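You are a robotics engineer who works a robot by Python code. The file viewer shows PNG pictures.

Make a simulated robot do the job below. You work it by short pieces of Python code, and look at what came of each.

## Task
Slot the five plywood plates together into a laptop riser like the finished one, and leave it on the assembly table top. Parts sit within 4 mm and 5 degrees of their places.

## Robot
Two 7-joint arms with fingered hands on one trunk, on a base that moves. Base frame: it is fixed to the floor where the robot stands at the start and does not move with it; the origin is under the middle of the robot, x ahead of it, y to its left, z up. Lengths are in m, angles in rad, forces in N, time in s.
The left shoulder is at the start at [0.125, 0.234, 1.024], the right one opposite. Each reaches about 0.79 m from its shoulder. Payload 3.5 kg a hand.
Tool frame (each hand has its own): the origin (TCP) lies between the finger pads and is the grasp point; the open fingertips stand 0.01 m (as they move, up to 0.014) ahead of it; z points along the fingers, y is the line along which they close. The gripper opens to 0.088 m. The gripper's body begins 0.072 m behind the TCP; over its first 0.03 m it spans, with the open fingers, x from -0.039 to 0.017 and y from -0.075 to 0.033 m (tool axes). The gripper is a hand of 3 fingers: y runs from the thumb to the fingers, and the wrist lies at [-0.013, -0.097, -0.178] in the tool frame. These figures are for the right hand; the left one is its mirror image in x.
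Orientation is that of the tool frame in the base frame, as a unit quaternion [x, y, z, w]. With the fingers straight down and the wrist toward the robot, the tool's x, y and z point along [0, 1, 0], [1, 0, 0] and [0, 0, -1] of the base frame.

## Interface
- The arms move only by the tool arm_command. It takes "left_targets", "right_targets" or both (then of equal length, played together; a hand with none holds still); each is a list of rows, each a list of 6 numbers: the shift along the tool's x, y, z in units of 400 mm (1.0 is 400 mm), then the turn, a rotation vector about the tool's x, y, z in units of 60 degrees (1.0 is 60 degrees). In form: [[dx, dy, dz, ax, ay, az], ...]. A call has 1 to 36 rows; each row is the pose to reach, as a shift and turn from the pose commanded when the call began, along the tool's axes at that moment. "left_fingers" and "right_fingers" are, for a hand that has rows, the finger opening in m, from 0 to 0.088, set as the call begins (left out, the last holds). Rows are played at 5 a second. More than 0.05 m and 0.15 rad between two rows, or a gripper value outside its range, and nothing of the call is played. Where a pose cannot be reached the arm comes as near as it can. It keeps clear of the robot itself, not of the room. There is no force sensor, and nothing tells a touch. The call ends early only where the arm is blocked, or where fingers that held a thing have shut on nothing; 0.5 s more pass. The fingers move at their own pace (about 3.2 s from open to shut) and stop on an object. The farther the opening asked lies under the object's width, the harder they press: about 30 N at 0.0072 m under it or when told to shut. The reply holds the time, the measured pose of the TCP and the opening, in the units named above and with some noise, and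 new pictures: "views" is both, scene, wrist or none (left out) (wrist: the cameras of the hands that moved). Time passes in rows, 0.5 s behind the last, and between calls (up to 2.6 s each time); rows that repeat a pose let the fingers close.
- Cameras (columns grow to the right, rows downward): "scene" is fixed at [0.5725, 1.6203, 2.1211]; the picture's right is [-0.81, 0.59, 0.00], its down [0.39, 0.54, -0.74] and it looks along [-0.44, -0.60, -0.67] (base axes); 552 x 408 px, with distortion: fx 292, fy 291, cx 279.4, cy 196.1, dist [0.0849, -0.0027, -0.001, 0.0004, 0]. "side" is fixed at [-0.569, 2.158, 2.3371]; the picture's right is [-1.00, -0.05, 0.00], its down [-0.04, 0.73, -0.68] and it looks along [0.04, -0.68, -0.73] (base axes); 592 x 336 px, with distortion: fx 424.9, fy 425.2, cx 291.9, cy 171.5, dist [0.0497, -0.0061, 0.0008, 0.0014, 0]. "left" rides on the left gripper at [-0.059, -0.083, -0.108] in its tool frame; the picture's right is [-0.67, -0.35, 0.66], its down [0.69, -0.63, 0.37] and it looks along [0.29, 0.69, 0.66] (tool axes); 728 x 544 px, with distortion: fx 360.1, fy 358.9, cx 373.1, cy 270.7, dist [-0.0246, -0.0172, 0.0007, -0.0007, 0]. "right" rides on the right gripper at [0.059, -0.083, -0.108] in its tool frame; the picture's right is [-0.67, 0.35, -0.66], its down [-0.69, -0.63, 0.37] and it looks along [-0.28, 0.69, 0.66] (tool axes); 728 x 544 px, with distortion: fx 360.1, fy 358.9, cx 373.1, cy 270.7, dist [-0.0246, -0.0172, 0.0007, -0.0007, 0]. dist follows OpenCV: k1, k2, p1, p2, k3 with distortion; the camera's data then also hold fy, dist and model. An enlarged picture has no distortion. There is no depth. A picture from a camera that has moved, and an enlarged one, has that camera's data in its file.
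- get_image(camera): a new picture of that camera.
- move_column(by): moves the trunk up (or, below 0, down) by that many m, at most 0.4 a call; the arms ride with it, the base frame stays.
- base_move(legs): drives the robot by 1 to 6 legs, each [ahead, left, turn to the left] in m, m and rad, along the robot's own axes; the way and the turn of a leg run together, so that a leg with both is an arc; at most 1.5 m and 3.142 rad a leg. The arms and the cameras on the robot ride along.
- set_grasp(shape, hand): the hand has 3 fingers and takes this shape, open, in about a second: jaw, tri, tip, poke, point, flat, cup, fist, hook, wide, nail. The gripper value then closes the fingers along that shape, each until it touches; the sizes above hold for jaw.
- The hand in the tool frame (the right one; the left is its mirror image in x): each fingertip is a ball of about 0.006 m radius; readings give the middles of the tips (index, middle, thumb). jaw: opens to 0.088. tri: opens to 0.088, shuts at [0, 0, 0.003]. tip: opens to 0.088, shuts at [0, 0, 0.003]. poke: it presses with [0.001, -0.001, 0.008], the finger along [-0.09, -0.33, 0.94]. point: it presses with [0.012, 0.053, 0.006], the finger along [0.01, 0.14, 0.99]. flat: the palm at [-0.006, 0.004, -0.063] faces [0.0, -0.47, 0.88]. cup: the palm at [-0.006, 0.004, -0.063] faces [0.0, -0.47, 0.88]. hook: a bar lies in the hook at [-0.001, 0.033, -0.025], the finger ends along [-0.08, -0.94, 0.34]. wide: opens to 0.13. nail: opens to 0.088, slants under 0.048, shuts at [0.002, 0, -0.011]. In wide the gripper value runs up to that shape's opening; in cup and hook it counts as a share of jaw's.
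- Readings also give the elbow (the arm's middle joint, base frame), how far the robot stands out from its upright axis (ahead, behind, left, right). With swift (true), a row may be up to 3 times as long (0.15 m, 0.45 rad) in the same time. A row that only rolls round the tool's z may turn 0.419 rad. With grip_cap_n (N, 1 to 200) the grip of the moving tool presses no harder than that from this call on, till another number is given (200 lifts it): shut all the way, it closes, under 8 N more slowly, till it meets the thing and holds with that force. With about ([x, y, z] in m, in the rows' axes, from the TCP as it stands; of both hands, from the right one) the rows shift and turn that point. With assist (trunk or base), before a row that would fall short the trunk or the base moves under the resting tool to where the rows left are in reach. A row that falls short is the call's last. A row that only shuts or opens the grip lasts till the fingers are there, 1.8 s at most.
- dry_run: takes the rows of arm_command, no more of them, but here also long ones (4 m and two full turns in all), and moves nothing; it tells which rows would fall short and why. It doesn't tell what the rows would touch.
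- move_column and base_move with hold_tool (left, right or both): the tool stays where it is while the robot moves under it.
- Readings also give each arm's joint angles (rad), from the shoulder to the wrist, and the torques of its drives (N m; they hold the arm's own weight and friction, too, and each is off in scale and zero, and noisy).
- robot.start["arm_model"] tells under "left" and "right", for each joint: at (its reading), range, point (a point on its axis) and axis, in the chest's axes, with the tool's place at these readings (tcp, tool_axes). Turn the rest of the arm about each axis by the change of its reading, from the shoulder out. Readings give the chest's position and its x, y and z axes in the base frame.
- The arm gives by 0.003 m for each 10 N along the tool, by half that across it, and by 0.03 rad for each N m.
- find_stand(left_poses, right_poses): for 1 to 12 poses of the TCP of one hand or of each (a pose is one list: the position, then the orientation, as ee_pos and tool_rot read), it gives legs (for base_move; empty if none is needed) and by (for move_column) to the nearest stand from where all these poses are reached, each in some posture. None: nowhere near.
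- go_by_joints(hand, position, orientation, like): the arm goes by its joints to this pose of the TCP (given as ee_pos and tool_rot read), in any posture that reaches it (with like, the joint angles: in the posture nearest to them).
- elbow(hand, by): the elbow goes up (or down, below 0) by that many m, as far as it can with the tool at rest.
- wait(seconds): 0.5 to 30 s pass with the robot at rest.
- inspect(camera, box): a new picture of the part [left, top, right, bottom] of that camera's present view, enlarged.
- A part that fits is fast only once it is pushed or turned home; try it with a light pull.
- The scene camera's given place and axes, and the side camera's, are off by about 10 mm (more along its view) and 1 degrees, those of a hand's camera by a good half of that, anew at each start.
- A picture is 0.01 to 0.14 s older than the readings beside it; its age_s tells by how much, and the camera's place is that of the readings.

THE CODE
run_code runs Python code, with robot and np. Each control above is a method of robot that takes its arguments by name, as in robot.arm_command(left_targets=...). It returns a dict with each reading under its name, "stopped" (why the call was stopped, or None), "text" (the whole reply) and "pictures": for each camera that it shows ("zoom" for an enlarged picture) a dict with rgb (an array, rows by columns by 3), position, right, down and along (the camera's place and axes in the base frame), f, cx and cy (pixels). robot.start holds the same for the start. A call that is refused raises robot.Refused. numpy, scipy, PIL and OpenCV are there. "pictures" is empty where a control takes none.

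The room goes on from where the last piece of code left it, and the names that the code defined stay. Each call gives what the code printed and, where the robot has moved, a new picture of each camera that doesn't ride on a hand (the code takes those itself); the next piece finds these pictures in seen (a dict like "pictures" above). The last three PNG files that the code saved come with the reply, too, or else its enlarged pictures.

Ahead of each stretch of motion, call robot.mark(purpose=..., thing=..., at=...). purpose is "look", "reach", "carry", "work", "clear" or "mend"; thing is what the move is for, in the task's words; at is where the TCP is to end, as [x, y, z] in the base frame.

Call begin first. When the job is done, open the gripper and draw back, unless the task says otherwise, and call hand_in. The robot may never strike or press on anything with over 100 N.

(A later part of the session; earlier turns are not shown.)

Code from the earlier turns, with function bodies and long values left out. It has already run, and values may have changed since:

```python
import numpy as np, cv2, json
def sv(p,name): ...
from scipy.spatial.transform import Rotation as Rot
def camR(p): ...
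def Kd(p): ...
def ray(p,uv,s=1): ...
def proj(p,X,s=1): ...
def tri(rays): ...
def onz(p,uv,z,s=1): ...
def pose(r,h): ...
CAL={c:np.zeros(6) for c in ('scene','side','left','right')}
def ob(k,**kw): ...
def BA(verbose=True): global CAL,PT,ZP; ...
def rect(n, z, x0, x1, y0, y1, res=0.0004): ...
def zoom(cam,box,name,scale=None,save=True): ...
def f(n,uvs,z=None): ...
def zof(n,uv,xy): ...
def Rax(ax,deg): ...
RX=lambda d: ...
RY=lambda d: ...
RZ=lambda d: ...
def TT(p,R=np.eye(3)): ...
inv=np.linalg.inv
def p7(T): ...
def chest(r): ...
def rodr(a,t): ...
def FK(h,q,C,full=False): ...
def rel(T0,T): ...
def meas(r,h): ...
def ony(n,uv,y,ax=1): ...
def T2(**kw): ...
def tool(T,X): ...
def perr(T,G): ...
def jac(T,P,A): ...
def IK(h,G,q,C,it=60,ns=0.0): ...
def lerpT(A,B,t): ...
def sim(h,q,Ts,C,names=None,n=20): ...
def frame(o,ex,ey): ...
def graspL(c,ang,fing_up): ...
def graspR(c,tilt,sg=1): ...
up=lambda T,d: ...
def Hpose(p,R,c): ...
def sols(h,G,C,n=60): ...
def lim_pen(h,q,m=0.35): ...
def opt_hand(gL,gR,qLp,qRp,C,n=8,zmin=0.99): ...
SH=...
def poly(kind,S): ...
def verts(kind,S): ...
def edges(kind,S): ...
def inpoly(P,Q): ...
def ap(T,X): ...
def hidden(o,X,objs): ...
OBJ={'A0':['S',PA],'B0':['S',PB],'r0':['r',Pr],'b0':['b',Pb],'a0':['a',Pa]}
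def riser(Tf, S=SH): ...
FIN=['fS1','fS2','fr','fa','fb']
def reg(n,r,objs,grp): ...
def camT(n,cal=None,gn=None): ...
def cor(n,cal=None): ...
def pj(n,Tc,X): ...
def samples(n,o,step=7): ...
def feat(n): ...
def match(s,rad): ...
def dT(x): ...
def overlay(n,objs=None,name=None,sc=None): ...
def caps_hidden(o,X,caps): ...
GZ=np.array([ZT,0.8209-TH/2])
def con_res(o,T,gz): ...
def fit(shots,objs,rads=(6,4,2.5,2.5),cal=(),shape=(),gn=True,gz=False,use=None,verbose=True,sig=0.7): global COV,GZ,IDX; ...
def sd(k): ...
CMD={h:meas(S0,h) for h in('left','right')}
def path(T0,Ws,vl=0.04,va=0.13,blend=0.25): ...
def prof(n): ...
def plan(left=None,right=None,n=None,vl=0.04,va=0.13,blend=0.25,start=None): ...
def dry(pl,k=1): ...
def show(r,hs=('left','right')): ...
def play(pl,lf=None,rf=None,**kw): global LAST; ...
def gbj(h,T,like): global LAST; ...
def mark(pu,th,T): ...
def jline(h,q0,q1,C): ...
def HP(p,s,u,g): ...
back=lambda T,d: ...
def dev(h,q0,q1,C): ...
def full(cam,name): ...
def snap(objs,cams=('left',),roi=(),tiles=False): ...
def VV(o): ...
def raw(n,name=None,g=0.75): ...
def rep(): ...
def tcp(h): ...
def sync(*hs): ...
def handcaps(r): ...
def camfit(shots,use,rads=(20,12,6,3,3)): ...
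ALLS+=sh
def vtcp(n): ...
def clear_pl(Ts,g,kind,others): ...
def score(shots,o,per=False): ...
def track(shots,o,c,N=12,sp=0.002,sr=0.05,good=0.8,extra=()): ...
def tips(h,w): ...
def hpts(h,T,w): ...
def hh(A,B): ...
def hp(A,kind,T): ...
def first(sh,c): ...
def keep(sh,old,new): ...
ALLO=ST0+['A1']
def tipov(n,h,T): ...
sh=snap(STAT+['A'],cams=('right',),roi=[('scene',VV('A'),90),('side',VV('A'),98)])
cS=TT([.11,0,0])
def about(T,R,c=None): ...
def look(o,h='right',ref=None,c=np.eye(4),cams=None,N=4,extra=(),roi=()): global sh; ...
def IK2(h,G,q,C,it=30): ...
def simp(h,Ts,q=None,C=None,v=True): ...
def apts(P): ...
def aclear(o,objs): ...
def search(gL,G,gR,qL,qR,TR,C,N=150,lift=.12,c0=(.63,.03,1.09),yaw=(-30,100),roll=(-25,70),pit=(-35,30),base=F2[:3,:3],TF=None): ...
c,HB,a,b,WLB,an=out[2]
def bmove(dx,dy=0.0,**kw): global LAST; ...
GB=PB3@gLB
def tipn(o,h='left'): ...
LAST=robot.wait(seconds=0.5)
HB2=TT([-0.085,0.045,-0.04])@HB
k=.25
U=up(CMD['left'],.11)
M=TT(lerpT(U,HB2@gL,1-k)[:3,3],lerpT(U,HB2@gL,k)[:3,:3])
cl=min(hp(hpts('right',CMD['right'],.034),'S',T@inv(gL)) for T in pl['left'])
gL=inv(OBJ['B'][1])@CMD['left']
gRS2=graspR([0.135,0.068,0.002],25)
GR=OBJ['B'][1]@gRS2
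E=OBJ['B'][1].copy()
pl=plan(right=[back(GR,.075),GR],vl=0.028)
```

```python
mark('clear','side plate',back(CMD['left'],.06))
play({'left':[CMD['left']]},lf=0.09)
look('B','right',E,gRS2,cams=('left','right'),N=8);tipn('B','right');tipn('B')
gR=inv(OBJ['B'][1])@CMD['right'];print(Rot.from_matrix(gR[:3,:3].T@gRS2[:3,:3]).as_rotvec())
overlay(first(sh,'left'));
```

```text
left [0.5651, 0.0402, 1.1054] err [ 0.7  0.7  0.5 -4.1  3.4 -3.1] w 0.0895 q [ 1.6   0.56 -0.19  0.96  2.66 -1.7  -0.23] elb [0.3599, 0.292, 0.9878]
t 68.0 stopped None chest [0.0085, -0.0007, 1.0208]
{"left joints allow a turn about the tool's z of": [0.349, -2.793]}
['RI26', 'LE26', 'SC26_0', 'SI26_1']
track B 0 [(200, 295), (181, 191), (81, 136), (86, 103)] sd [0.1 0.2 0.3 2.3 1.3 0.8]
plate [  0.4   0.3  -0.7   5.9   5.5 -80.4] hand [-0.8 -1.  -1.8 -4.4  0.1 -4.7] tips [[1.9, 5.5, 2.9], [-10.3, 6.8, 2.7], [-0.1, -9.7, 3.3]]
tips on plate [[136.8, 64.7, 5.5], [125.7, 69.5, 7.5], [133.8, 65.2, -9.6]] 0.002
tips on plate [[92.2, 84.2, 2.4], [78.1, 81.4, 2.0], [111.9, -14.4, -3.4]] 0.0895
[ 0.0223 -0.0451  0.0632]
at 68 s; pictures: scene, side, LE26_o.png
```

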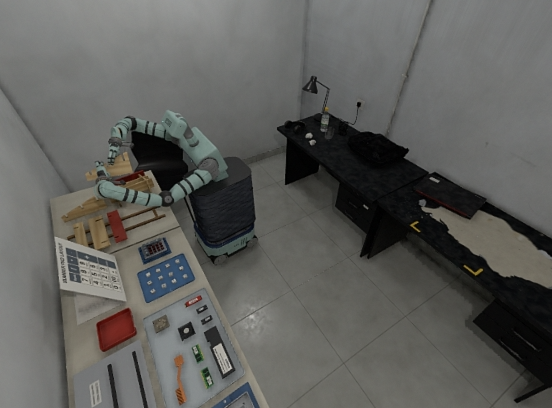

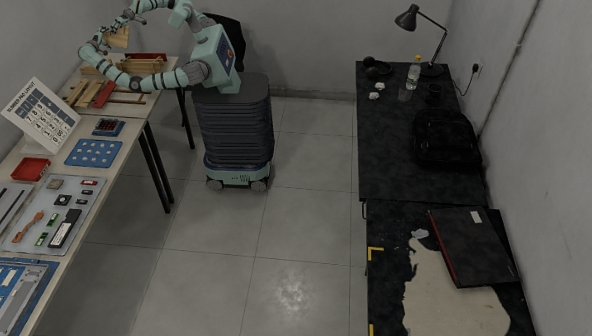

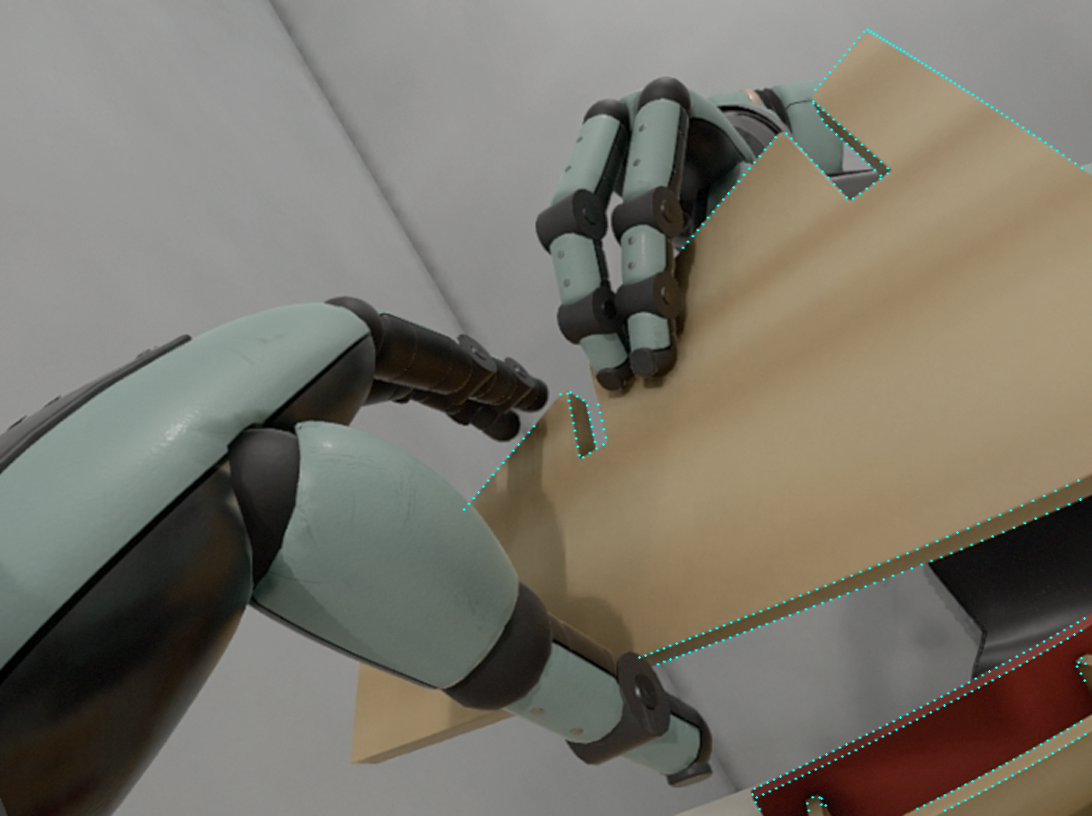

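```python
fit(ALLS,ALLO,rads=(4,2.5,2.5),cal=list(CAL),gz=True,verbose=False);rep();ZT=GZ[0]
F1=OBJ['SA'][1]@TT([0,0,-0.190]);F1=frame([*F1[:2,3],ZT],[*F1[:2,0],0],[0,0,1]);print(F1[:3])
Pr=OBJ['r0'][1];gLr=graspL([-0.028,0.0005,0.0008],0,False)@TT([0,0,0],RX(-4));Gr=Pr@gLr;print(ap(gLr,tips('left',.054)))
S=TT([-0.115,0,0])
WL=[back(CMD['left'],.06),S@up(Gr,.06)]
WR=[TT(-0.025*OBJ['B'][1][:3,2])@CMD['right'],S@up(F1@gR,.13)]
pl=plan(left=WL,right=WR);dry(pl)
clear_pl(pl['right'],gR,'S',FIN+['SA'])
def both(pl,wl,wr,g,kind): print([int(1000*hh(hpts('left',a,wl),hpts('right',b,wr))) for a,b in zip(pl['left'],pl['right'])],[int(1000*hp(hpts('left',a,wl),kind,b@inv(g))) for a,b in zip(pl['left'],pl['right'])])
both(pl,.09,.005,gR,'S')
o=simp('left',pl['left']);print(aclear(o,FIN));o2=simp('right',pl['right']);print(aclear(o2,FIN))
Cn=inv(S)@chest(LAST);simp('left',[Gr],o['q'],Cn);o2=simp('right',plan(right=[F1@gR],start={'right':up(F1@gR,.13)})['right'],o2['q'],Cn);print(aclear(o2,FIN))
```

```text
{'t': 8.72, 'w': 9.47, 'ch': 1.4, 'L': 220.02, 'h0': 39.87, 'h1': 119.95, 's1': 24.9, 's2': 109.98, 's3': 195.08, 'b1': 27.87, 'b2': 51.96, 'b3': 71.95, 'CL': 260.07, 'sp': 95.06, 'Hr': 57.81, 'dr': 20.28, 'Ha': 46.03, 'da': 22.12, 'Hb': 70.87, 'db': 36.21} [0.8004 0.8167] [0.0004 0.0004]
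scene [ 0.0096  0.0027 -0.0166 -0.0068  0.0096 -0.0175] [0.001  0.0009 0.0008 0.0004 0.0005 0.0004]
side [ 0.0063  0.0015 -0.0095  0.0003 -0.0045  0.0056] [0.0015 0.0011 0.001  0.0004 0.0005 0.0005]
left [-0.0025 -0.0045  0.009  -0.0094 -0.002  -0.0011] [0.0004 0.0004 0.0005 0.0005 0.0005 0.0006]
right [-0.0044  0.0012  0.0028  0.0034 -0.0039  0.0005] [0.0005 0.0005 0.0005 0.0007 0.0005 0.0005]
[[-1.      0.      0.003   0.8663]
 [ 0.003   0.      1.     -0.2389]
 [ 0.      1.     -0.      0.8004]]
[[-0.033  -0.0326  0.0001]
 [-0.019  -0.0326  0.0001]
 [-0.028   0.0332 -0.0045]]
dry 17 every row is in reach
clear [156, 143, 130, 119, 109, 99, 92, 88, 87, 91, 95, 91, 89, 79, 72, 70, 70]
minz [266, 257, 247, 237, 228, 219, 209, 199, 190, 180, 171, 162, 153, 145, 137, 131, 130] maxx 0.751 maxy 0.093
[23, 39, 57, 65, 78, 94, 113, 134, 158, 181, 205, 229, 252, 276, 290, 293, 293] [9, 49, 82, 89, 98, 109, 123, 140, 161, 184, 210, 238, 265, 291, 297, 301, 302]
l 17 [ 1.5   1.05 -0.94  2.03  1.45 -1.79  1.77] {'err': 0.0, 'step': 0.207, 'ez': 0.964, 'wz': 1.048, 'marg': 0.484, 'q6': 1.177} [0.31 0.41 1.  ] [0.42 0.15 1.05]
0.0790967757958918
r 17 [ 1.81  1.15 -1.05  1.12  2.57 -1.59 -0.88] {'err': 0.0, 'step': 0.178, 'ez': 1.081, 'wz': 1.169, 'marg': 0.293, 'q6': 0.55} [ 0.3  -0.42  1.08] [ 0.57 -0.34  1.17]
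0.1410121489029379
l 1 [ 1.37  1.01 -0.98  2.02  1.26 -1.7   1.75] {'err': 0.0, 'step': 0.189, 'ez': 0.965, 'wz': 0.988, 'marg': 0.49, 'q6': 1.702} [0.42 0.42 0.96] [0.53 0.15 0.99]
r 6 [ 1.54  1.15 -1.04  1.25  2.42 -1.3  -1.07] {'err': 0.0, 'step': 0.075, 'ez': 1.02, 'wz': 1.039, 'marg': 0.447, 'q6': 1.297} [ 0.41 -0.43  1.02] [ 0.68 -0.34  1.04]
0.13486804463621183
at 68 s; pictures: scene, side
```

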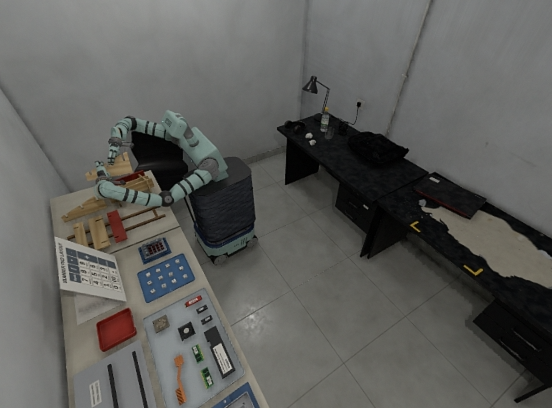

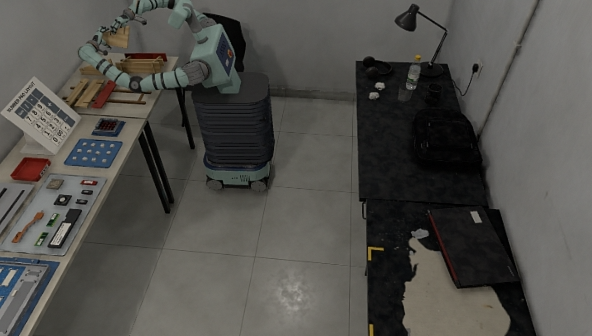

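```python
mark('carry','side plate',F1@gR)
play(pl)
bmove(0.113)
pl=plan(right=[up(F1@gR,.014)],vl=.03);assert dry(pl);clear_pl(pl['right'],gR,'S',FIN)
play(pl)
OBJ['B']=['S',CMD['right']@inv(gR)]
look('B','right',F1,cS,cams=('left','right'),N=8,roi=[('left',np.r_[VV('B'),VV('SA')],120),('right',VV('SA'),120)])
overlay(first(sh,'right'));overlay(first(sh,'left'));overlay(first(sh,'scene'));
```

```text
left [0.5236, 0.1346, 0.8779] err [-0.1  0.   0.4 -5.3  3.6 -2.7] w 0.0895 q [ 1.31  0.91 -0.68  2.03  1.46 -2.03  1.74] elb [0.3049, 0.3997, 0.946]
right [0.6177, -0.2364, 0.9979] err [ 1.7 -0.1 -1.2 -2.   2.6  2.1] w 0.002 q [ 1.79  1.15 -1.01  1.13  2.55 -1.61 -0.86] elb [0.3027, -0.4187, 1.0808]
t 71.9 stopped None chest [0.0066, -0.0004, 1.0221]
{"left joints allow a turn about the tool's z of": [2.443, -0.873], "right joints allow a turn about the tool's z of": [2.967, -0.873]}
[-0.0587, -0.0019, -0.0] [0.0538, 0.0021, -0.004]
left [0.6391, 0.1345, 0.877] err [ 2.4 -1.7 -0.5  1.8  4.9  1.6] w 0.0895 q [ 1.32  0.91 -0.68  2.03  1.46 -2.03  1.74] elb [0.4201, 0.3999, 0.9489]
right [0.7341, -0.2373, 0.996] err [ 6.6 -2.3 -3.1 -1.2  2.6  2.2] w 0.0013 q [ 1.79  1.15 -1.01  1.13  2.55 -1.61 -0.86] elb [0.4133, -0.4152, 1.0792]
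t 73.5 stopped None chest [0.1243, -0.0003, 1.021]
dry 6 every row is in reach
clear [66, 49, 38, 39, 39, 39]
minz [120, 98, 69, 40, 20, 14] maxx 0.866 maxy -0.232
right [0.7334, -0.2385, 0.8812] err [ 2.4 -2.2 -1.9 -3.5  0.2 -0.2] w 0.002 q [ 1.53  1.13 -0.96  1.24  2.39 -1.38 -1.02] elb [0.4103, -0.4299, 1.0195]
t 75.6 stopped None chest [0.1212, -0.0014, 1.0213]
{"right joints allow a turn about the tool's z of": [0.873, -3.142]}
['LE27', 'RI27', 'SC27_0', 'SI27_1', 'LE27_2', 'RI27_3']
track B 7 [(0, 0), (195, 301), (108, 132), (84, 89), (0, 0), (231, 305)] sd [0.1 0.2 0.2 2.3 1.1 0.7]
plate [  3.3  -6.   13.7 -81.7  11.8   0.5] hand [ 3.  -3.4 -1.1 -1.6  1.6 -2.3] tips [[3.5, 6.4, 3.9], [-9.8, 6.7, 4.1], [-1.2, -9.0, 2.5]]
at 76 s; pictures: scene, side, RI27_o.png, LE27_o.png, SC27_0_o.png
```

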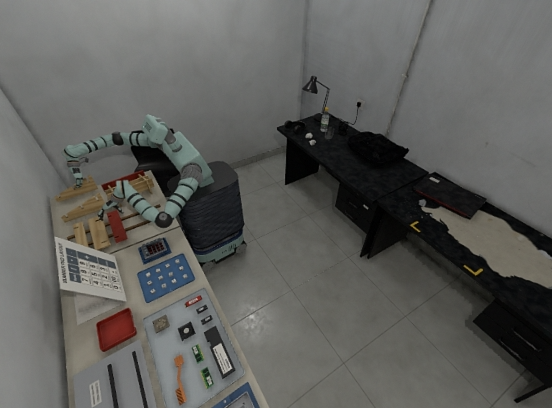

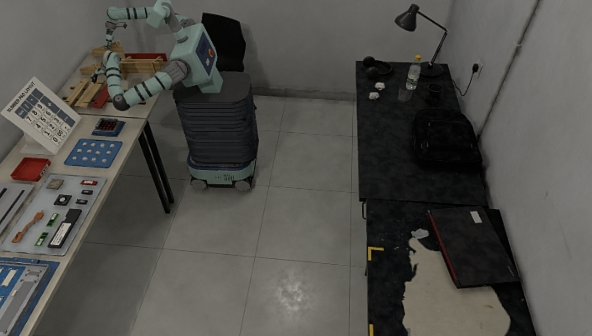

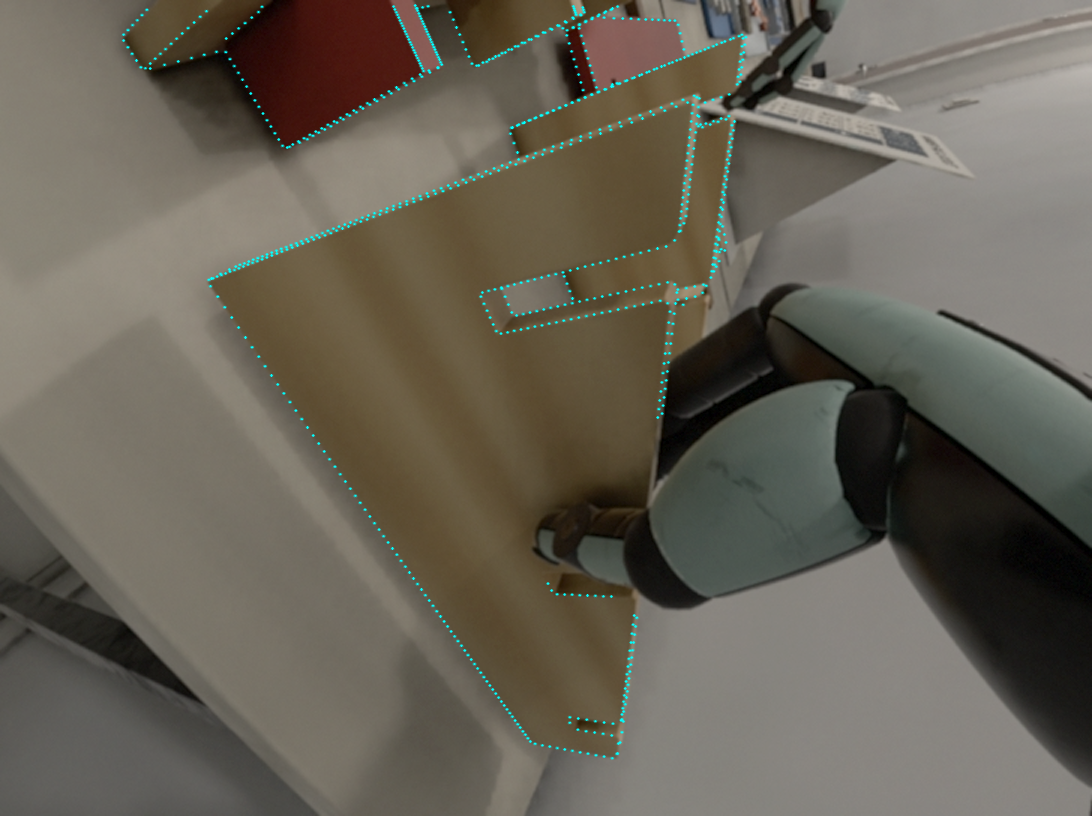

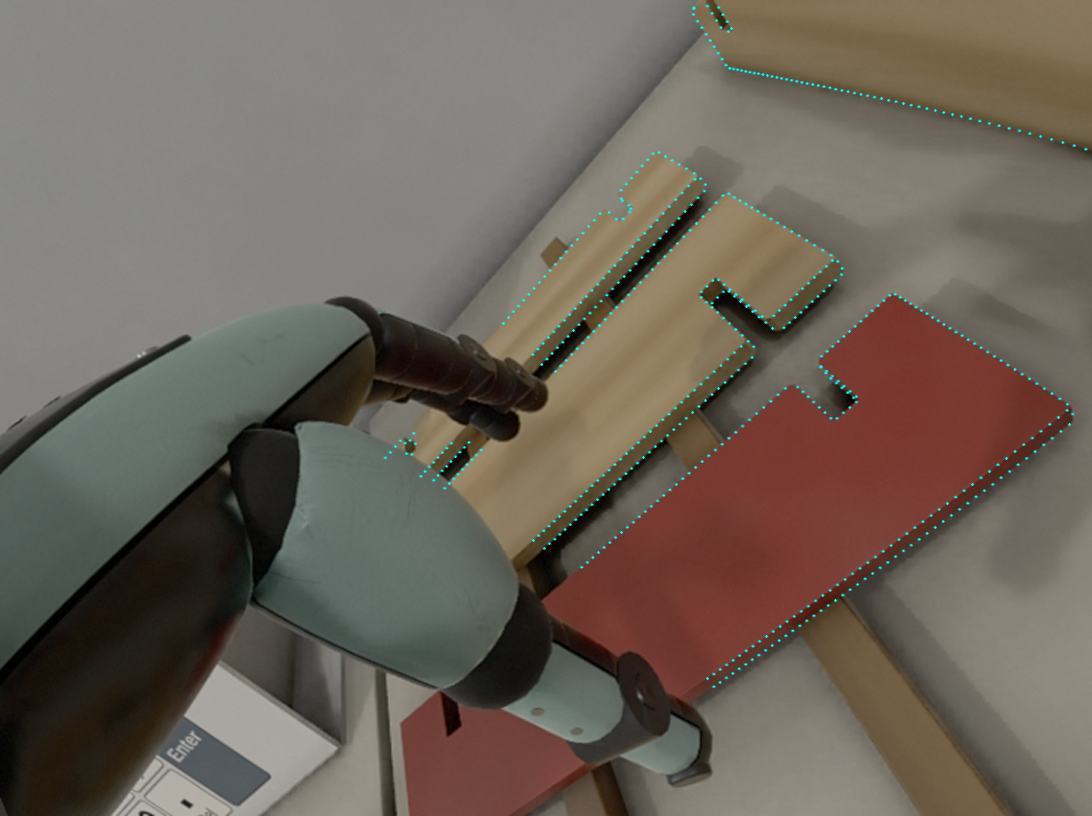

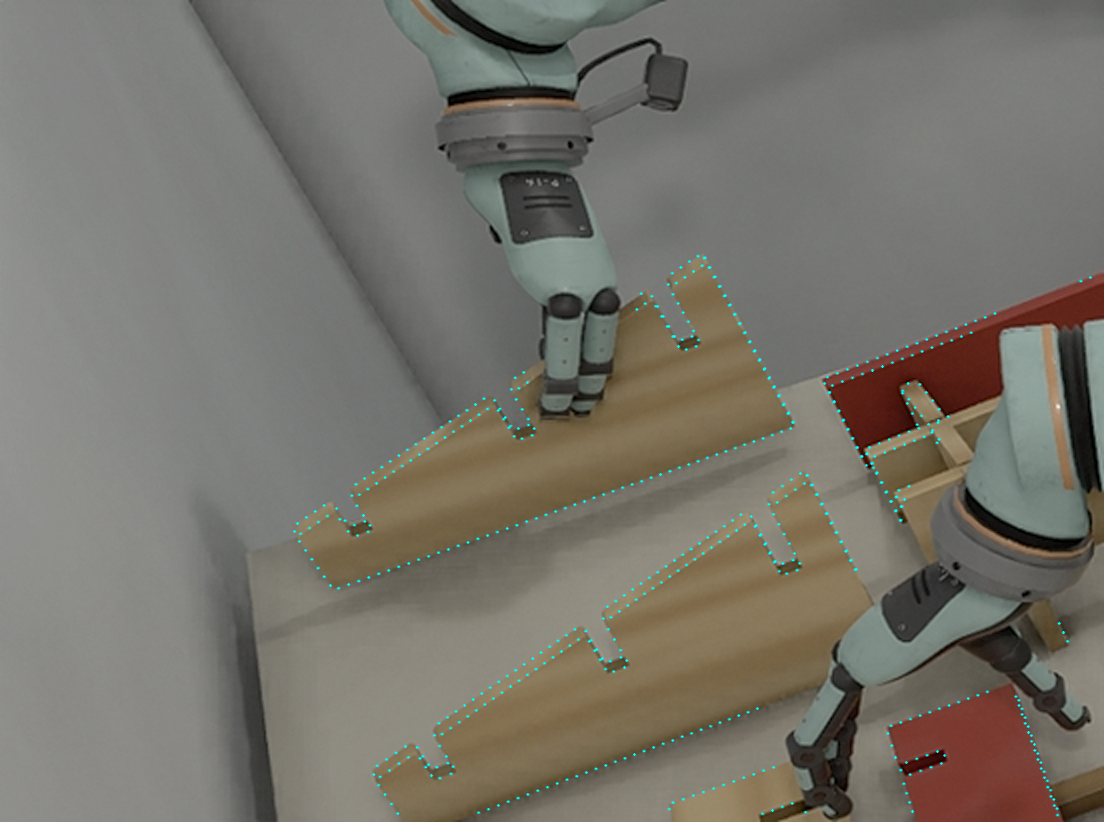

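```python
keep(sh,'B','B3')
for h in CMD: CMD[h]=vtcp(first(sh,h))
gR=inv(OBJ['B'][1])@CMD['right']
play(plan(right=[up(F1@gR,.0006)],n=5))
OBJ['B']=['S',CMD['right']@inv(gR)]
look('B','right',F1,cS,N=3,roi=[('right',VV('SA'),120)]);print((perr(F1@gR,OBJ['B'][1]@gR)*1000).round(1))
overlay(first(sh,'right'));
```

```text
right [0.7311, -0.2375, 0.869] err [ 1.2  1.8  0.2 -6.   0.5  3.6] w 0.002 q [ 1.46  1.15 -0.94  1.26  2.44 -1.3  -1.1 ] elb [0.4027, -0.4371, 1.0091]
t 76.9 stopped None chest [0.121, -0.0015, 1.023]
{"right joints allow a turn about the tool's z of": [0.698, -3.142]}
['RI28', 'SC28_0', 'SI28_1', 'RI28_2']
track B 2 [(181, 302), (106, 133), (75, 81), (206, 309)] sd [0.1 0.2 0.2 2.8 1.3 0.8]
plate [  0.3  -1.7   1.  -40.6   2.4  17.1] hand [ 0.3  0.1  0.8 -5.7  0.7  1.4] tips [[3.5, 6.4, 3.9], [-9.8, 6.7, 4.1], [-1.2, -9.0, 2.5]]
[  0.4   0.6   1.  -40.6   2.4  17.1]
at 77 s; pictures: scene, side, RI28_o.png
```

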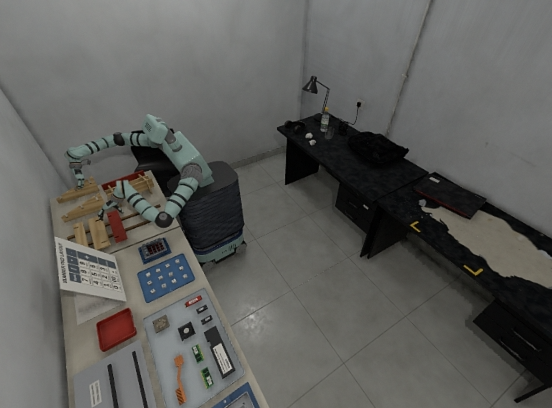

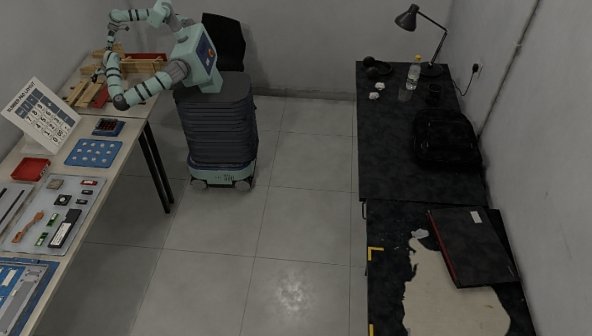

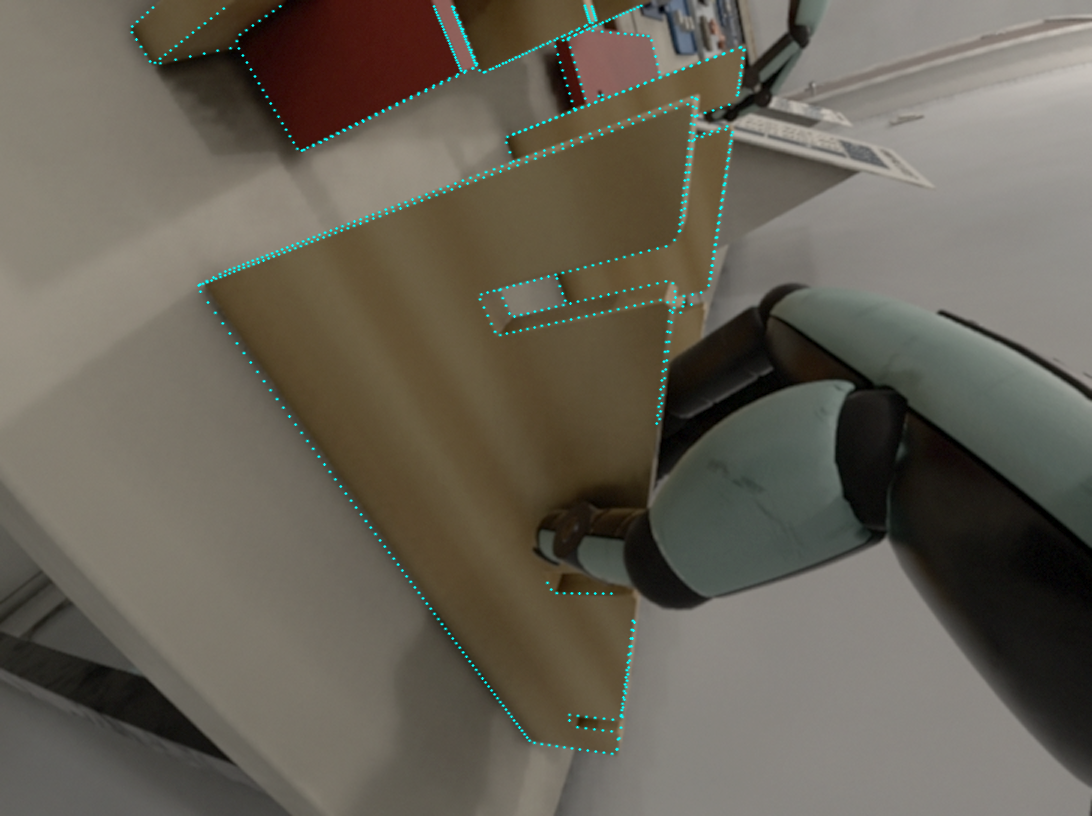

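```python
def pts_(o,P): return ap(OBJ[o][1],np.c_[np.array(P,float),np.zeros(len(P))])
def rois_side(o,cam='right'): return [(cam,pts_(o,[(.22,0),(.17,0),(.22,.05)]),150),(cam,pts_(o,[(.22,.12),(.18,.065),(.17,.105)]),150),(cam,pts_(o,[(0,0),(0,.04),(.08,.07),(.08,0)]),150)]
look('B','right',F1,cS,N=3,roi=rois_side('B'));print((perr(F1@gR,OBJ['B'][1]@gR)*1000).round(1))
def resid(n,o):
    s=samples(n,o);m=match(s,5);r=((m['m']-m['uv'])*m['N']).sum(1);key=m['I']*100+m['J'];ks=s['I']*100+s['J']
    print(n,[(int(k),int((ks==k).sum()),int((key==k).sum()),round(float(np.median(r[key==k])),1) if (key==k).any() else None) for k in np.unique(ks) if (ks==k).sum()>4])
for n in sh: resid(n,'B')
overlay(sh[-3]);overlay(sh[-2]);overlay(sh[-1]);
```

```text
['RI29', 'SC29_0', 'SI29_1', 'RI29_2', 'RI29_3', 'RI29_4']
track B 2 [(181, 303), (108, 136), (74, 83), (205, 221), (268, 399), (222, 332)] sd [0.1 0.1 0.1 1.  0.5 0.5]
plate [  0.3  -0.6   1.1 -21.8  -0.1  14.6] hand [ 0.2  0.5  0.2 -4.6  1.7  1.2] tips [[3.5, 6.4, 3.9], [-9.8, 6.7, 4.1], [-1.2, -9.0, 2.5]]
[  0.3   0.5   1.1 -21.8  -0.1  14.6]
RI29 [(102, 48, 48, -1.7), (203, 12, 12, -3.5), (607, 15, 11, -0.0), (809, 11, 11, -3.6), (1415, 8, 8, -2.3), (2223, 53, 53, -0.2), (2324, 50, 37, 0.1), (2425, 12, 12, -0.7), (2627, 18, 18, -0.7), (2829, 16, 16, 1.5), (3031, 9, 9, -1.0), (3435, 5, 5, -0.2), (3637, 10, 0, None), (4322, 8, 8, -0.4)]
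SC29_0 [(1, 35, 35, -0.4), (102, 13, 0, None), (1415, 11, 11, -0.5), (2324, 13, 13, -0.1), (3637, 11, 11, -0.3)]
SI29_1 [(1, 7, 7, 1.1), (102, 9, 8, 0.1), (1415, 8, 8, -0.6), (2324, 10, 10, -0.2), (3637, 8, 8, -0.2)]
RI29_2 [(102, 76, 76, 0.0), (123, 10, 9, -1.5), (2223, 42, 41, 0.5), (2324, 93, 89, 0.3)]
RI29_3 [(102, 69, 69, -0.2), (203, 33, 33, 1.1), (506, 7, 7, 0.4), (607, 41, 30, -0.7), (809, 19, 18, 0.8), (2324, 65, 65, -0.1), (2425, 33, 33, 0.1), (2627, 50, 49, -0.7), (2728, 11, 11, -1.0), (2829, 43, 43, 2.4), (3031, 15, 15, -1.8)]
RI29_4 [(1415, 40, 40, 0.8), (1537, 10, 10, 0.8), (2021, 9, 9, 0.6), (2143, 10, 10, 0.7), (2223, 115, 115, 3.4), (3637, 50, 50, -0.6), (3839, 23, 14, 0.1), (3940, 6, 6, 1.5), (4041, 19, 19, 2.2), (4243, 9, 8, -1.0), (4322, 39, 39, 0.2)]
at 77 s; pictures: RI29_2_o.png, RI29_3_o.png, RI29_4_o.png
```

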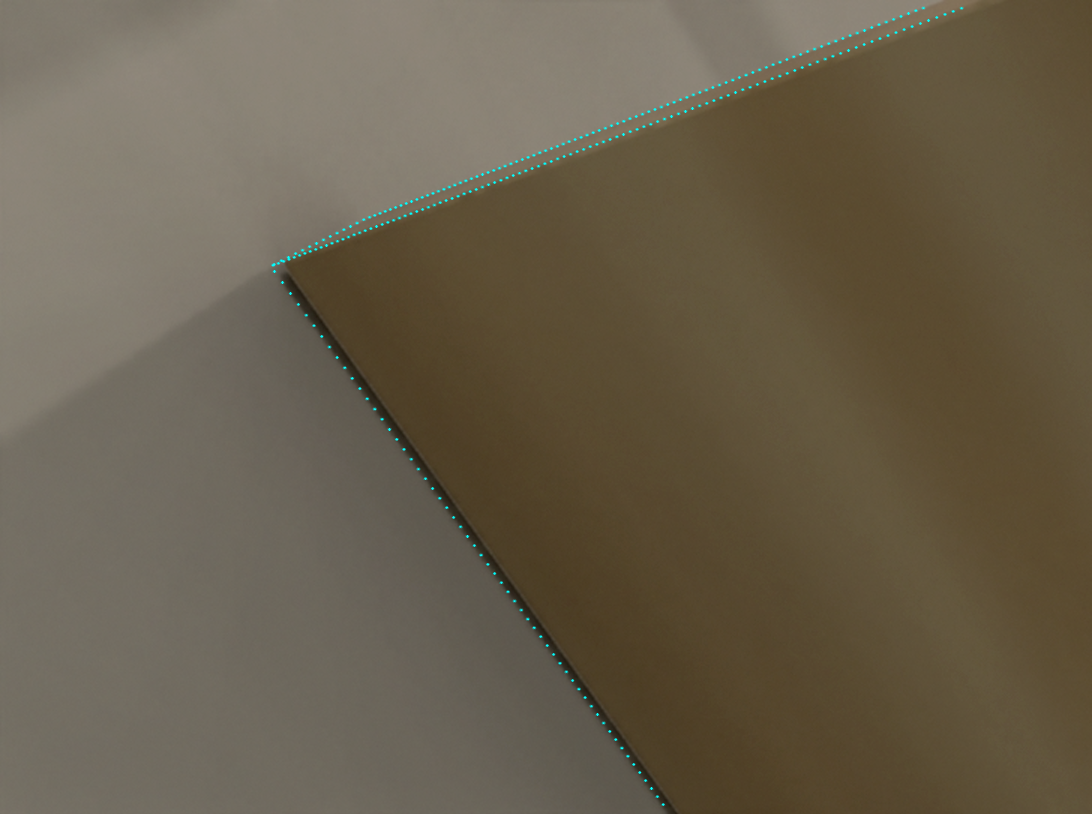

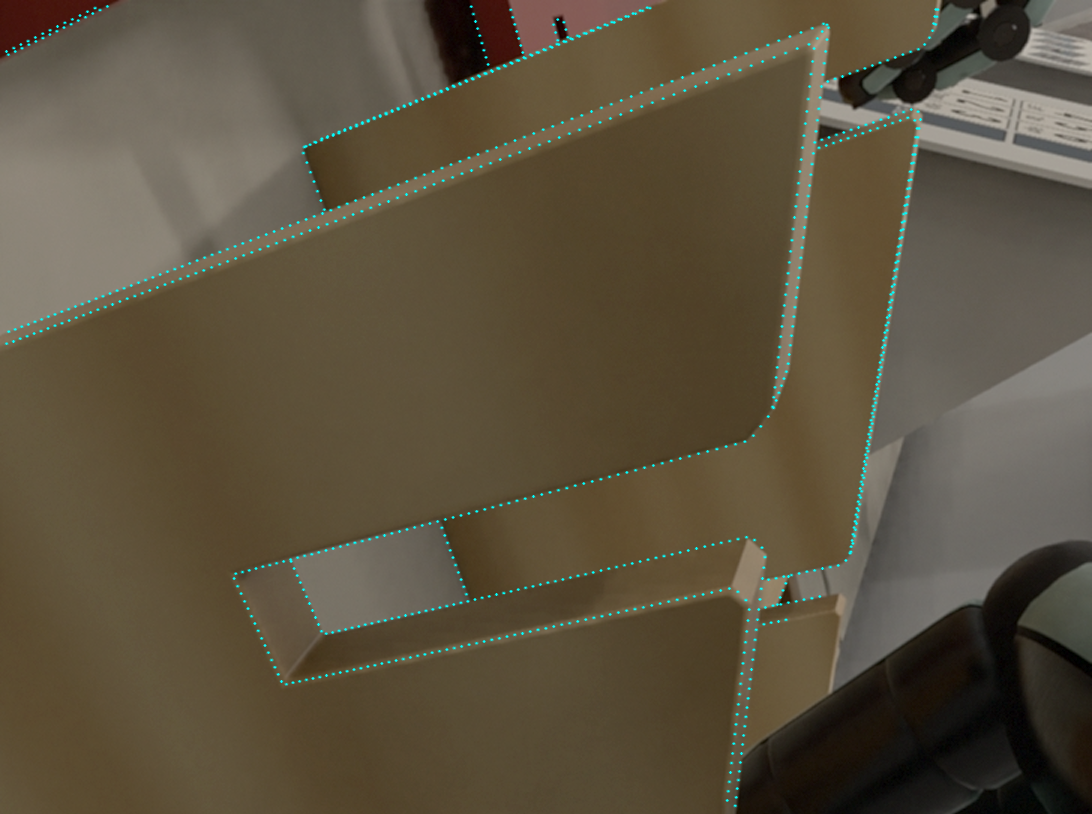

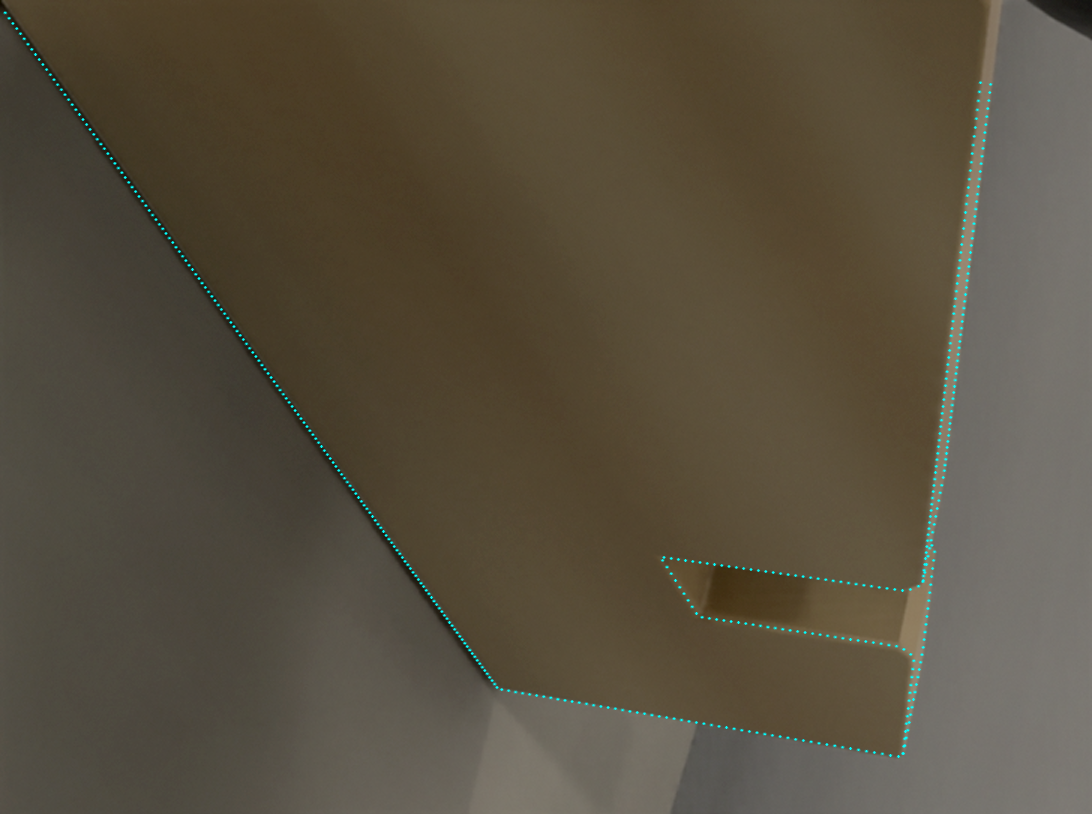

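```python
from scipy.spatial import cKDTree
def match(s,rad):
    F=feat(s['n']);off=np.arange(-rad-2,rad+2.01,0.5);acc=0
    for k in(-2,0,2):
        G=(s['uv'][:,None]+s['N'][:,None]*off[None,:,None]+s['D'][:,None]*k).astype(np.float32)
        acc=acc+cv2.remap(F,G[...,0],G[...,1],cv2.INTER_LINEAR,borderMode=cv2.BORDER_REPLICATE)/3
    Q=np.dstack([2.5*(acc[...,0]-acc[...,2]),2.0*(acc[...,0]-acc[...,1]),0.6*acc[...,:3].mean(2)]);red=OBJ[s['o']][0]=='r'
    nrm=acc[:,4:-4,:3].mean((1,2))[:,None]+20
    dQ=(Q[:,2:-6]-Q[:,6:-2])/nrm[...,None];g=np.linalg.norm(dQ,axis=2);ch_in=acc[:,:-8,3];ch_out=acc[:,8:,3];off=off[4:-4]
    thr=0.27 if red else 0.085
    pk=np.zeros_like(g,bool);pk[:,1:-1]=(g[:,1:-1]>=g[:,:-2])&(g[:,1:-1]>g[:,2:])
    sil=s['sil'][:,None];drop=dQ[...,1 if red else 0]
    sc=np.where(sil,np.clip(drop,0,.8)+np.minimum(g,.6)*.4,np.minimum(g,.6)*(ch_out>thr))*(ch_in>thr)*pk*(g>0.04)*np.exp(-(off/rad)**2*.7)
    b=sc.argmax(1);r=np.arange(len(b));ok=sc[r,b]>0.025;b=np.clip(b,1,len(off)-2)
    if rad<9:
        key=s['I']*100+s['J'];d=s['uv'][None]-s['uv'][:,None]
        near=((np.abs((d*s['N'][:,None]).sum(2))<max(3.5,rad*1.1))&(np.abs((d*s['D'][:,None]).sum(2))<8)&(key[None]!=key[:,None])&(np.abs(s['D']@s['D'].T)>.9)).any(1)
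        ok&=~near|(s['sil']&(drop[r,b]>.25))
    y0,y1,y2=g[r,b-1],g[r,b],g[r,b+1];d=off[b]+np.clip(0.25*(y0-y2)/(y0-2*y1+y2-1e-9),-.5,.5)
    m={k:(v[ok] if isinstance(v,np.ndarray) else v) for k,v in s.items()};m['m']=(s['uv']+s['N']*d[:,None])[ok];return m
fit(ALLS,ALLO,rads=(6,4,2.5,2.5),cal=list(CAL),shape=list(SH),gz=True,verbose=False);rep();ZT=GZ[0]
F1o=F1;F1=OBJ['SA'][1]@TT([0,0,-2*SH['sp']]);F1=frame([*F1[:2,3],ZT],[*F1[:2,0],0],[0,0,1]);print(perr(F1o@cS,F1@cS)*1000)
fit(sh,['B'],rads=(12,8,8,5,4,3,2.5));print(score(sh,'B',True),(perr(F1@cS,OBJ['B'][1]@cS)*1000).round(1),(perr(F1@gR,OBJ['B'][1]@gR)*1000).round(1))
for n in sh: resid(n,'B')
```

```text
{'t': 8.7, 'w': 9.51, 'ch': 1.53, 'L': 219.7, 'h0': 39.76, 'h1': 119.76, 's1': 24.89, 's2': 109.81, 's3': 194.75, 'b1': 27.81, 'b2': 51.85, 'b3': 71.82, 'CL': 259.66, 'sp': 94.92, 'Hr': 57.63, 'dr': 20.19, 'Ha': 45.74, 'da': 21.93, 'Hb': 70.7, 'db': 36.12} [0.8009 0.8171] [0.0005 0.0004]
scene [ 0.0094  0.0026 -0.0133 -0.0066  0.009  -0.0179] [0.0014 0.0009 0.0021 0.0004 0.0005 0.0004]
side [ 0.0046  0.0005 -0.0063  0.0005 -0.0043  0.0052] [0.0018 0.0013 0.0029 0.0004 0.0005 0.0005]
left [-0.0025 -0.0047  0.0091 -0.0095 -0.0017 -0.0013] [0.0004 0.0004 0.0005 0.0005 0.0005 0.0005]
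right [-0.0044  0.0011  0.0032  0.004  -0.0043  0.0009] [0.0005 0.0005 0.0005 0.0007 0.0005 0.0005]
[-0.5386  0.5595  0.5588  0.      0.     -0.1027]
RI29:273/0.33 SC29_0:328/0.13 SI29_1:325/0.17 RI29_2:202/0.09 RI29_3:442/0.25 RI29_4:307/0.38
[(129, 300), (107, 136), (57, 82), (202, 219), (283, 399), (268, 328)] [  0.3  -0.2   0.9 -15.8   0.4  11. ] [  0.3   0.6   0.9 -15.8   0.4  11. ]
RI29 [(102, 47, 3, 0.6), (203, 11, 0, None), (607, 15, 13, 0.2), (809, 11, 7, -0.2), (1415, 8, 8, -0.1), (2223, 53, 53, -0.2), (2324, 49, 0, None), (2425, 12, 0, None), (2627, 18, 18, -0.8), (2829, 16, 16, 1.8), (3031, 9, 0, None), (3435, 5, 5, -0.1), (3637, 10, 0, None), (4322, 8, 8, -0.5)]
SC29_0 [(1, 35, 35, -0.1), (102, 14, 0, None), (1415, 11, 0, None), (2324, 13, 13, -0.2), (3637, 11, 11, -0.2)]
SI29_1 [(1, 7, 7, -0.0), (102, 9, 0, None), (1415, 8, 0, None), (2324, 10, 10, -0.2), (3637, 8, 8, -0.1)]
RI29_2 [(102, 75, 74, -0.1), (123, 10, 0, None), (2223, 42, 42, -0.0), (2324, 92, 78, 0.0)]
RI29_3 [(102, 69, 69, 0.1), (203, 33, 32, 0.2), (506, 8, 8, -0.9), (607, 41, 31, -0.4), (809, 19, 19, 0.3), (2324, 65, 62, -3.3), (2425, 33, 29, -0.3), (2627, 50, 50, -0.6), (2728, 11, 11, 1.9), (2829, 43, 43, 2.5), (3031, 14, 14, 0.3)]
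RI29_4 [(1415, 38, 38, 0.3), (1537, 10, 8, 0.6), (2021, 9, 9, 0.1), (2143, 10, 10, 0.4), (2223, 116, 116, 0.4), (3637, 48, 35, -0.8), (3839, 23, 23, -0.1), (3940, 6, 6, 2.1), (4041, 19, 19, 1.7), (4243, 9, 0, None), (4322, 38, 38, -0.4)]
at 77 s; pictures: none, as the robot has not moved
```

```python
Tn=TT([-0.0004,-0.0005,-0.0007])@about(CMD['right'],Rot.from_rotvec([0.012,0,-0.005]).as_matrix())
play(plan(right=[Tn],n=2))
OBJ['B'][1]=TT([-0.0004,-0.0002,-0.0007])@OBJ['B'][1]
look('B','right',F1,cS,N=1,roi=rois_side('B'));e=perr(F1@gR,OBJ['B'][1]@gR);print((e*1000).round(1))
assert np.abs(e[:3]).max()<.0011 and abs(e[3])<.025 and abs(e[5])<.014
mark('clear','side plate',back(CMD['right'],.06))
play({'right':[CMD['right']]},rf=0.034)
look('B','right',F1,cS,N=2,roi=rois_side('B'))
overlay(sh[0]);
```

```text
right [0.7301, -0.2384, 0.8695] err [0.6 1.4 1.4 2.4 0.7 8.7] w 0.0015 q [ 1.45  1.15 -0.93  1.25  2.45 -1.29 -1.11] elb [0.4, -0.4377, 1.0093]
t 77.6 stopped None chest [0.1209, -0.0015, 1.023]
{"right joints allow a turn about the tool's z of": [0.698, -3.142]}
['RI30', 'SC30_0', 'SI30_1', 'RI30_2', 'RI30_3', 'RI30_4']
track B 0 [(169, 299), (96, 136), (56, 81), (223, 238), (287, 383), (266, 318)] sd [0.1 0.1 0.1 0.9 0.5 0.5]
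plate [-0.2  1.6 -0.  19.1 -0.8 27.4] hand [-0.4  1.1  0.5  2.1  0.2  6.2] tips [[3.0, 6.1, 3.7], [-9.8, 6.7, 4.1], [-0.8, -10.5, 1.7]]
[-0.2 -0.4 -0.1 19.1 -0.8 27.4]
Traceback (most recent call last):
  File "code69", line 6, in <module>
    assert np.abs(e[:3]).max()<.0011 and abs(e[3])<.025 and abs(e[5])<.014
           ^^^^^^^^^^^^^^^^^^^^^^^^^^^^^^^^^^^^^^^^^^^^^^^^^^^^^^^^^^^^^^^
AssertionError
at 78 s; pictures: scene, side, 328_zoom.png, 329_zoom.png, 330_zoom.png
```

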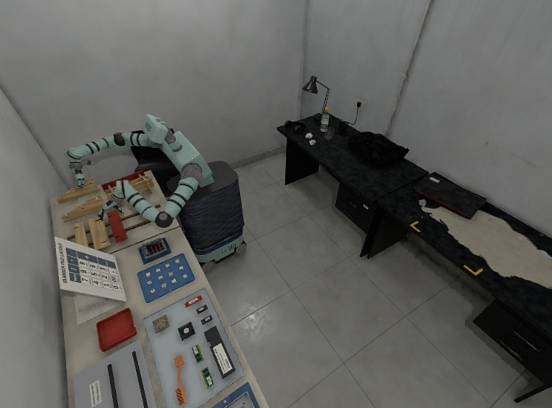

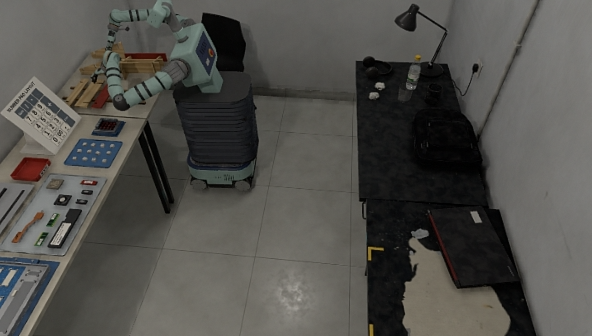

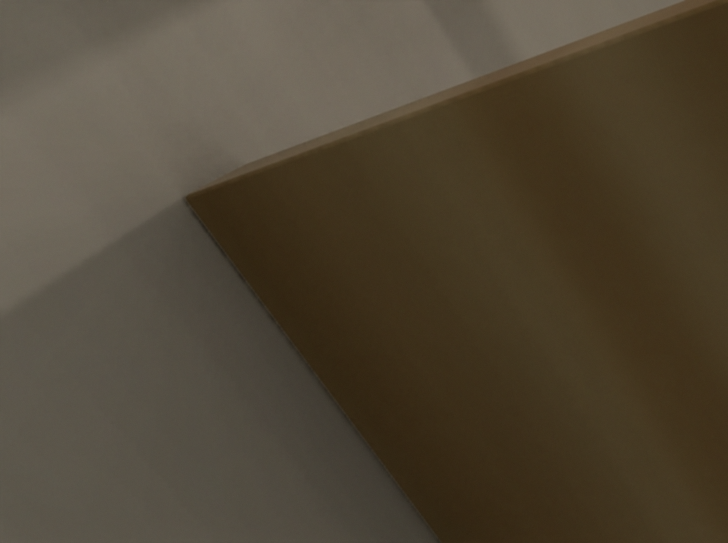

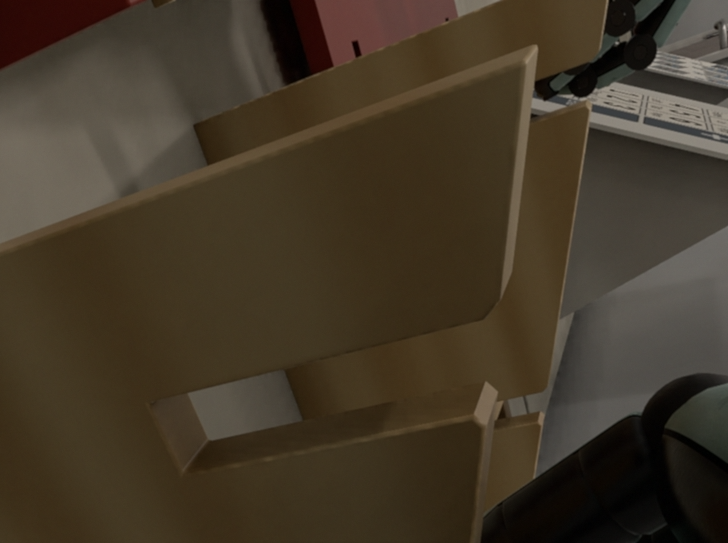

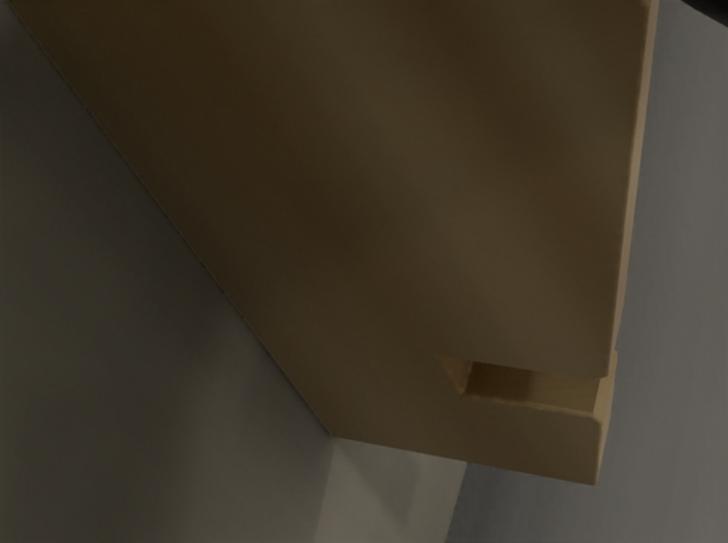

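```python
Tn=TT([0.0,0.0002,0.0002])@about(CMD['right'],Rot.from_rotvec([-0.010,0,-0.03]).as_matrix())
mark('carry','side plate',Tn)
play(plan(right=[Tn],n=3))
OBJ['B'][1]=F1.copy()
look('B','right',F1,cS,N=1,roi=rois_side('B'));e=perr(F1@gR,OBJ['B'][1]@gR);print((e*1000).round(1))
overlay(sh[0]);
```

```text
right [0.7297, -0.2364, 0.8688] err [0.2 3.2 0.5 0.8 2.2 5.7] w 0.0008 q [ 1.45  1.16 -0.94  1.28  2.41 -1.26 -1.07] elb [0.4009, -0.4448, 1.0102]
t 78.5 stopped None chest [0.1209, -0.0015, 1.023]
{"right joints allow a turn about the tool's z of": [0.698, -3.142]}
['RI31', 'SC31_0', 'SI31_1', 'RI31_2', 'RI31_3', 'RI31_4']
track B 0 [(190, 299), (101, 136), (56, 80), (210, 222), (281, 387), (264, 320)] sd [0.1 0.1 0.1 0.9 0.5 0.6]
plate [-0.3  1.4 -0.1 11.  -0.2  7.5] hand [-0.3  1.7  0.4  0.4  2.3  6.6] tips [[4.7, 6.0, 3.9], [-9.8, 6.7, 4.1], [-1.3, -10.0, 2.8]]
[-0.3  0.4 -0.1 11.  -0.2  7.5]
at 78 s; pictures: scene, side, RI31_o.png
```

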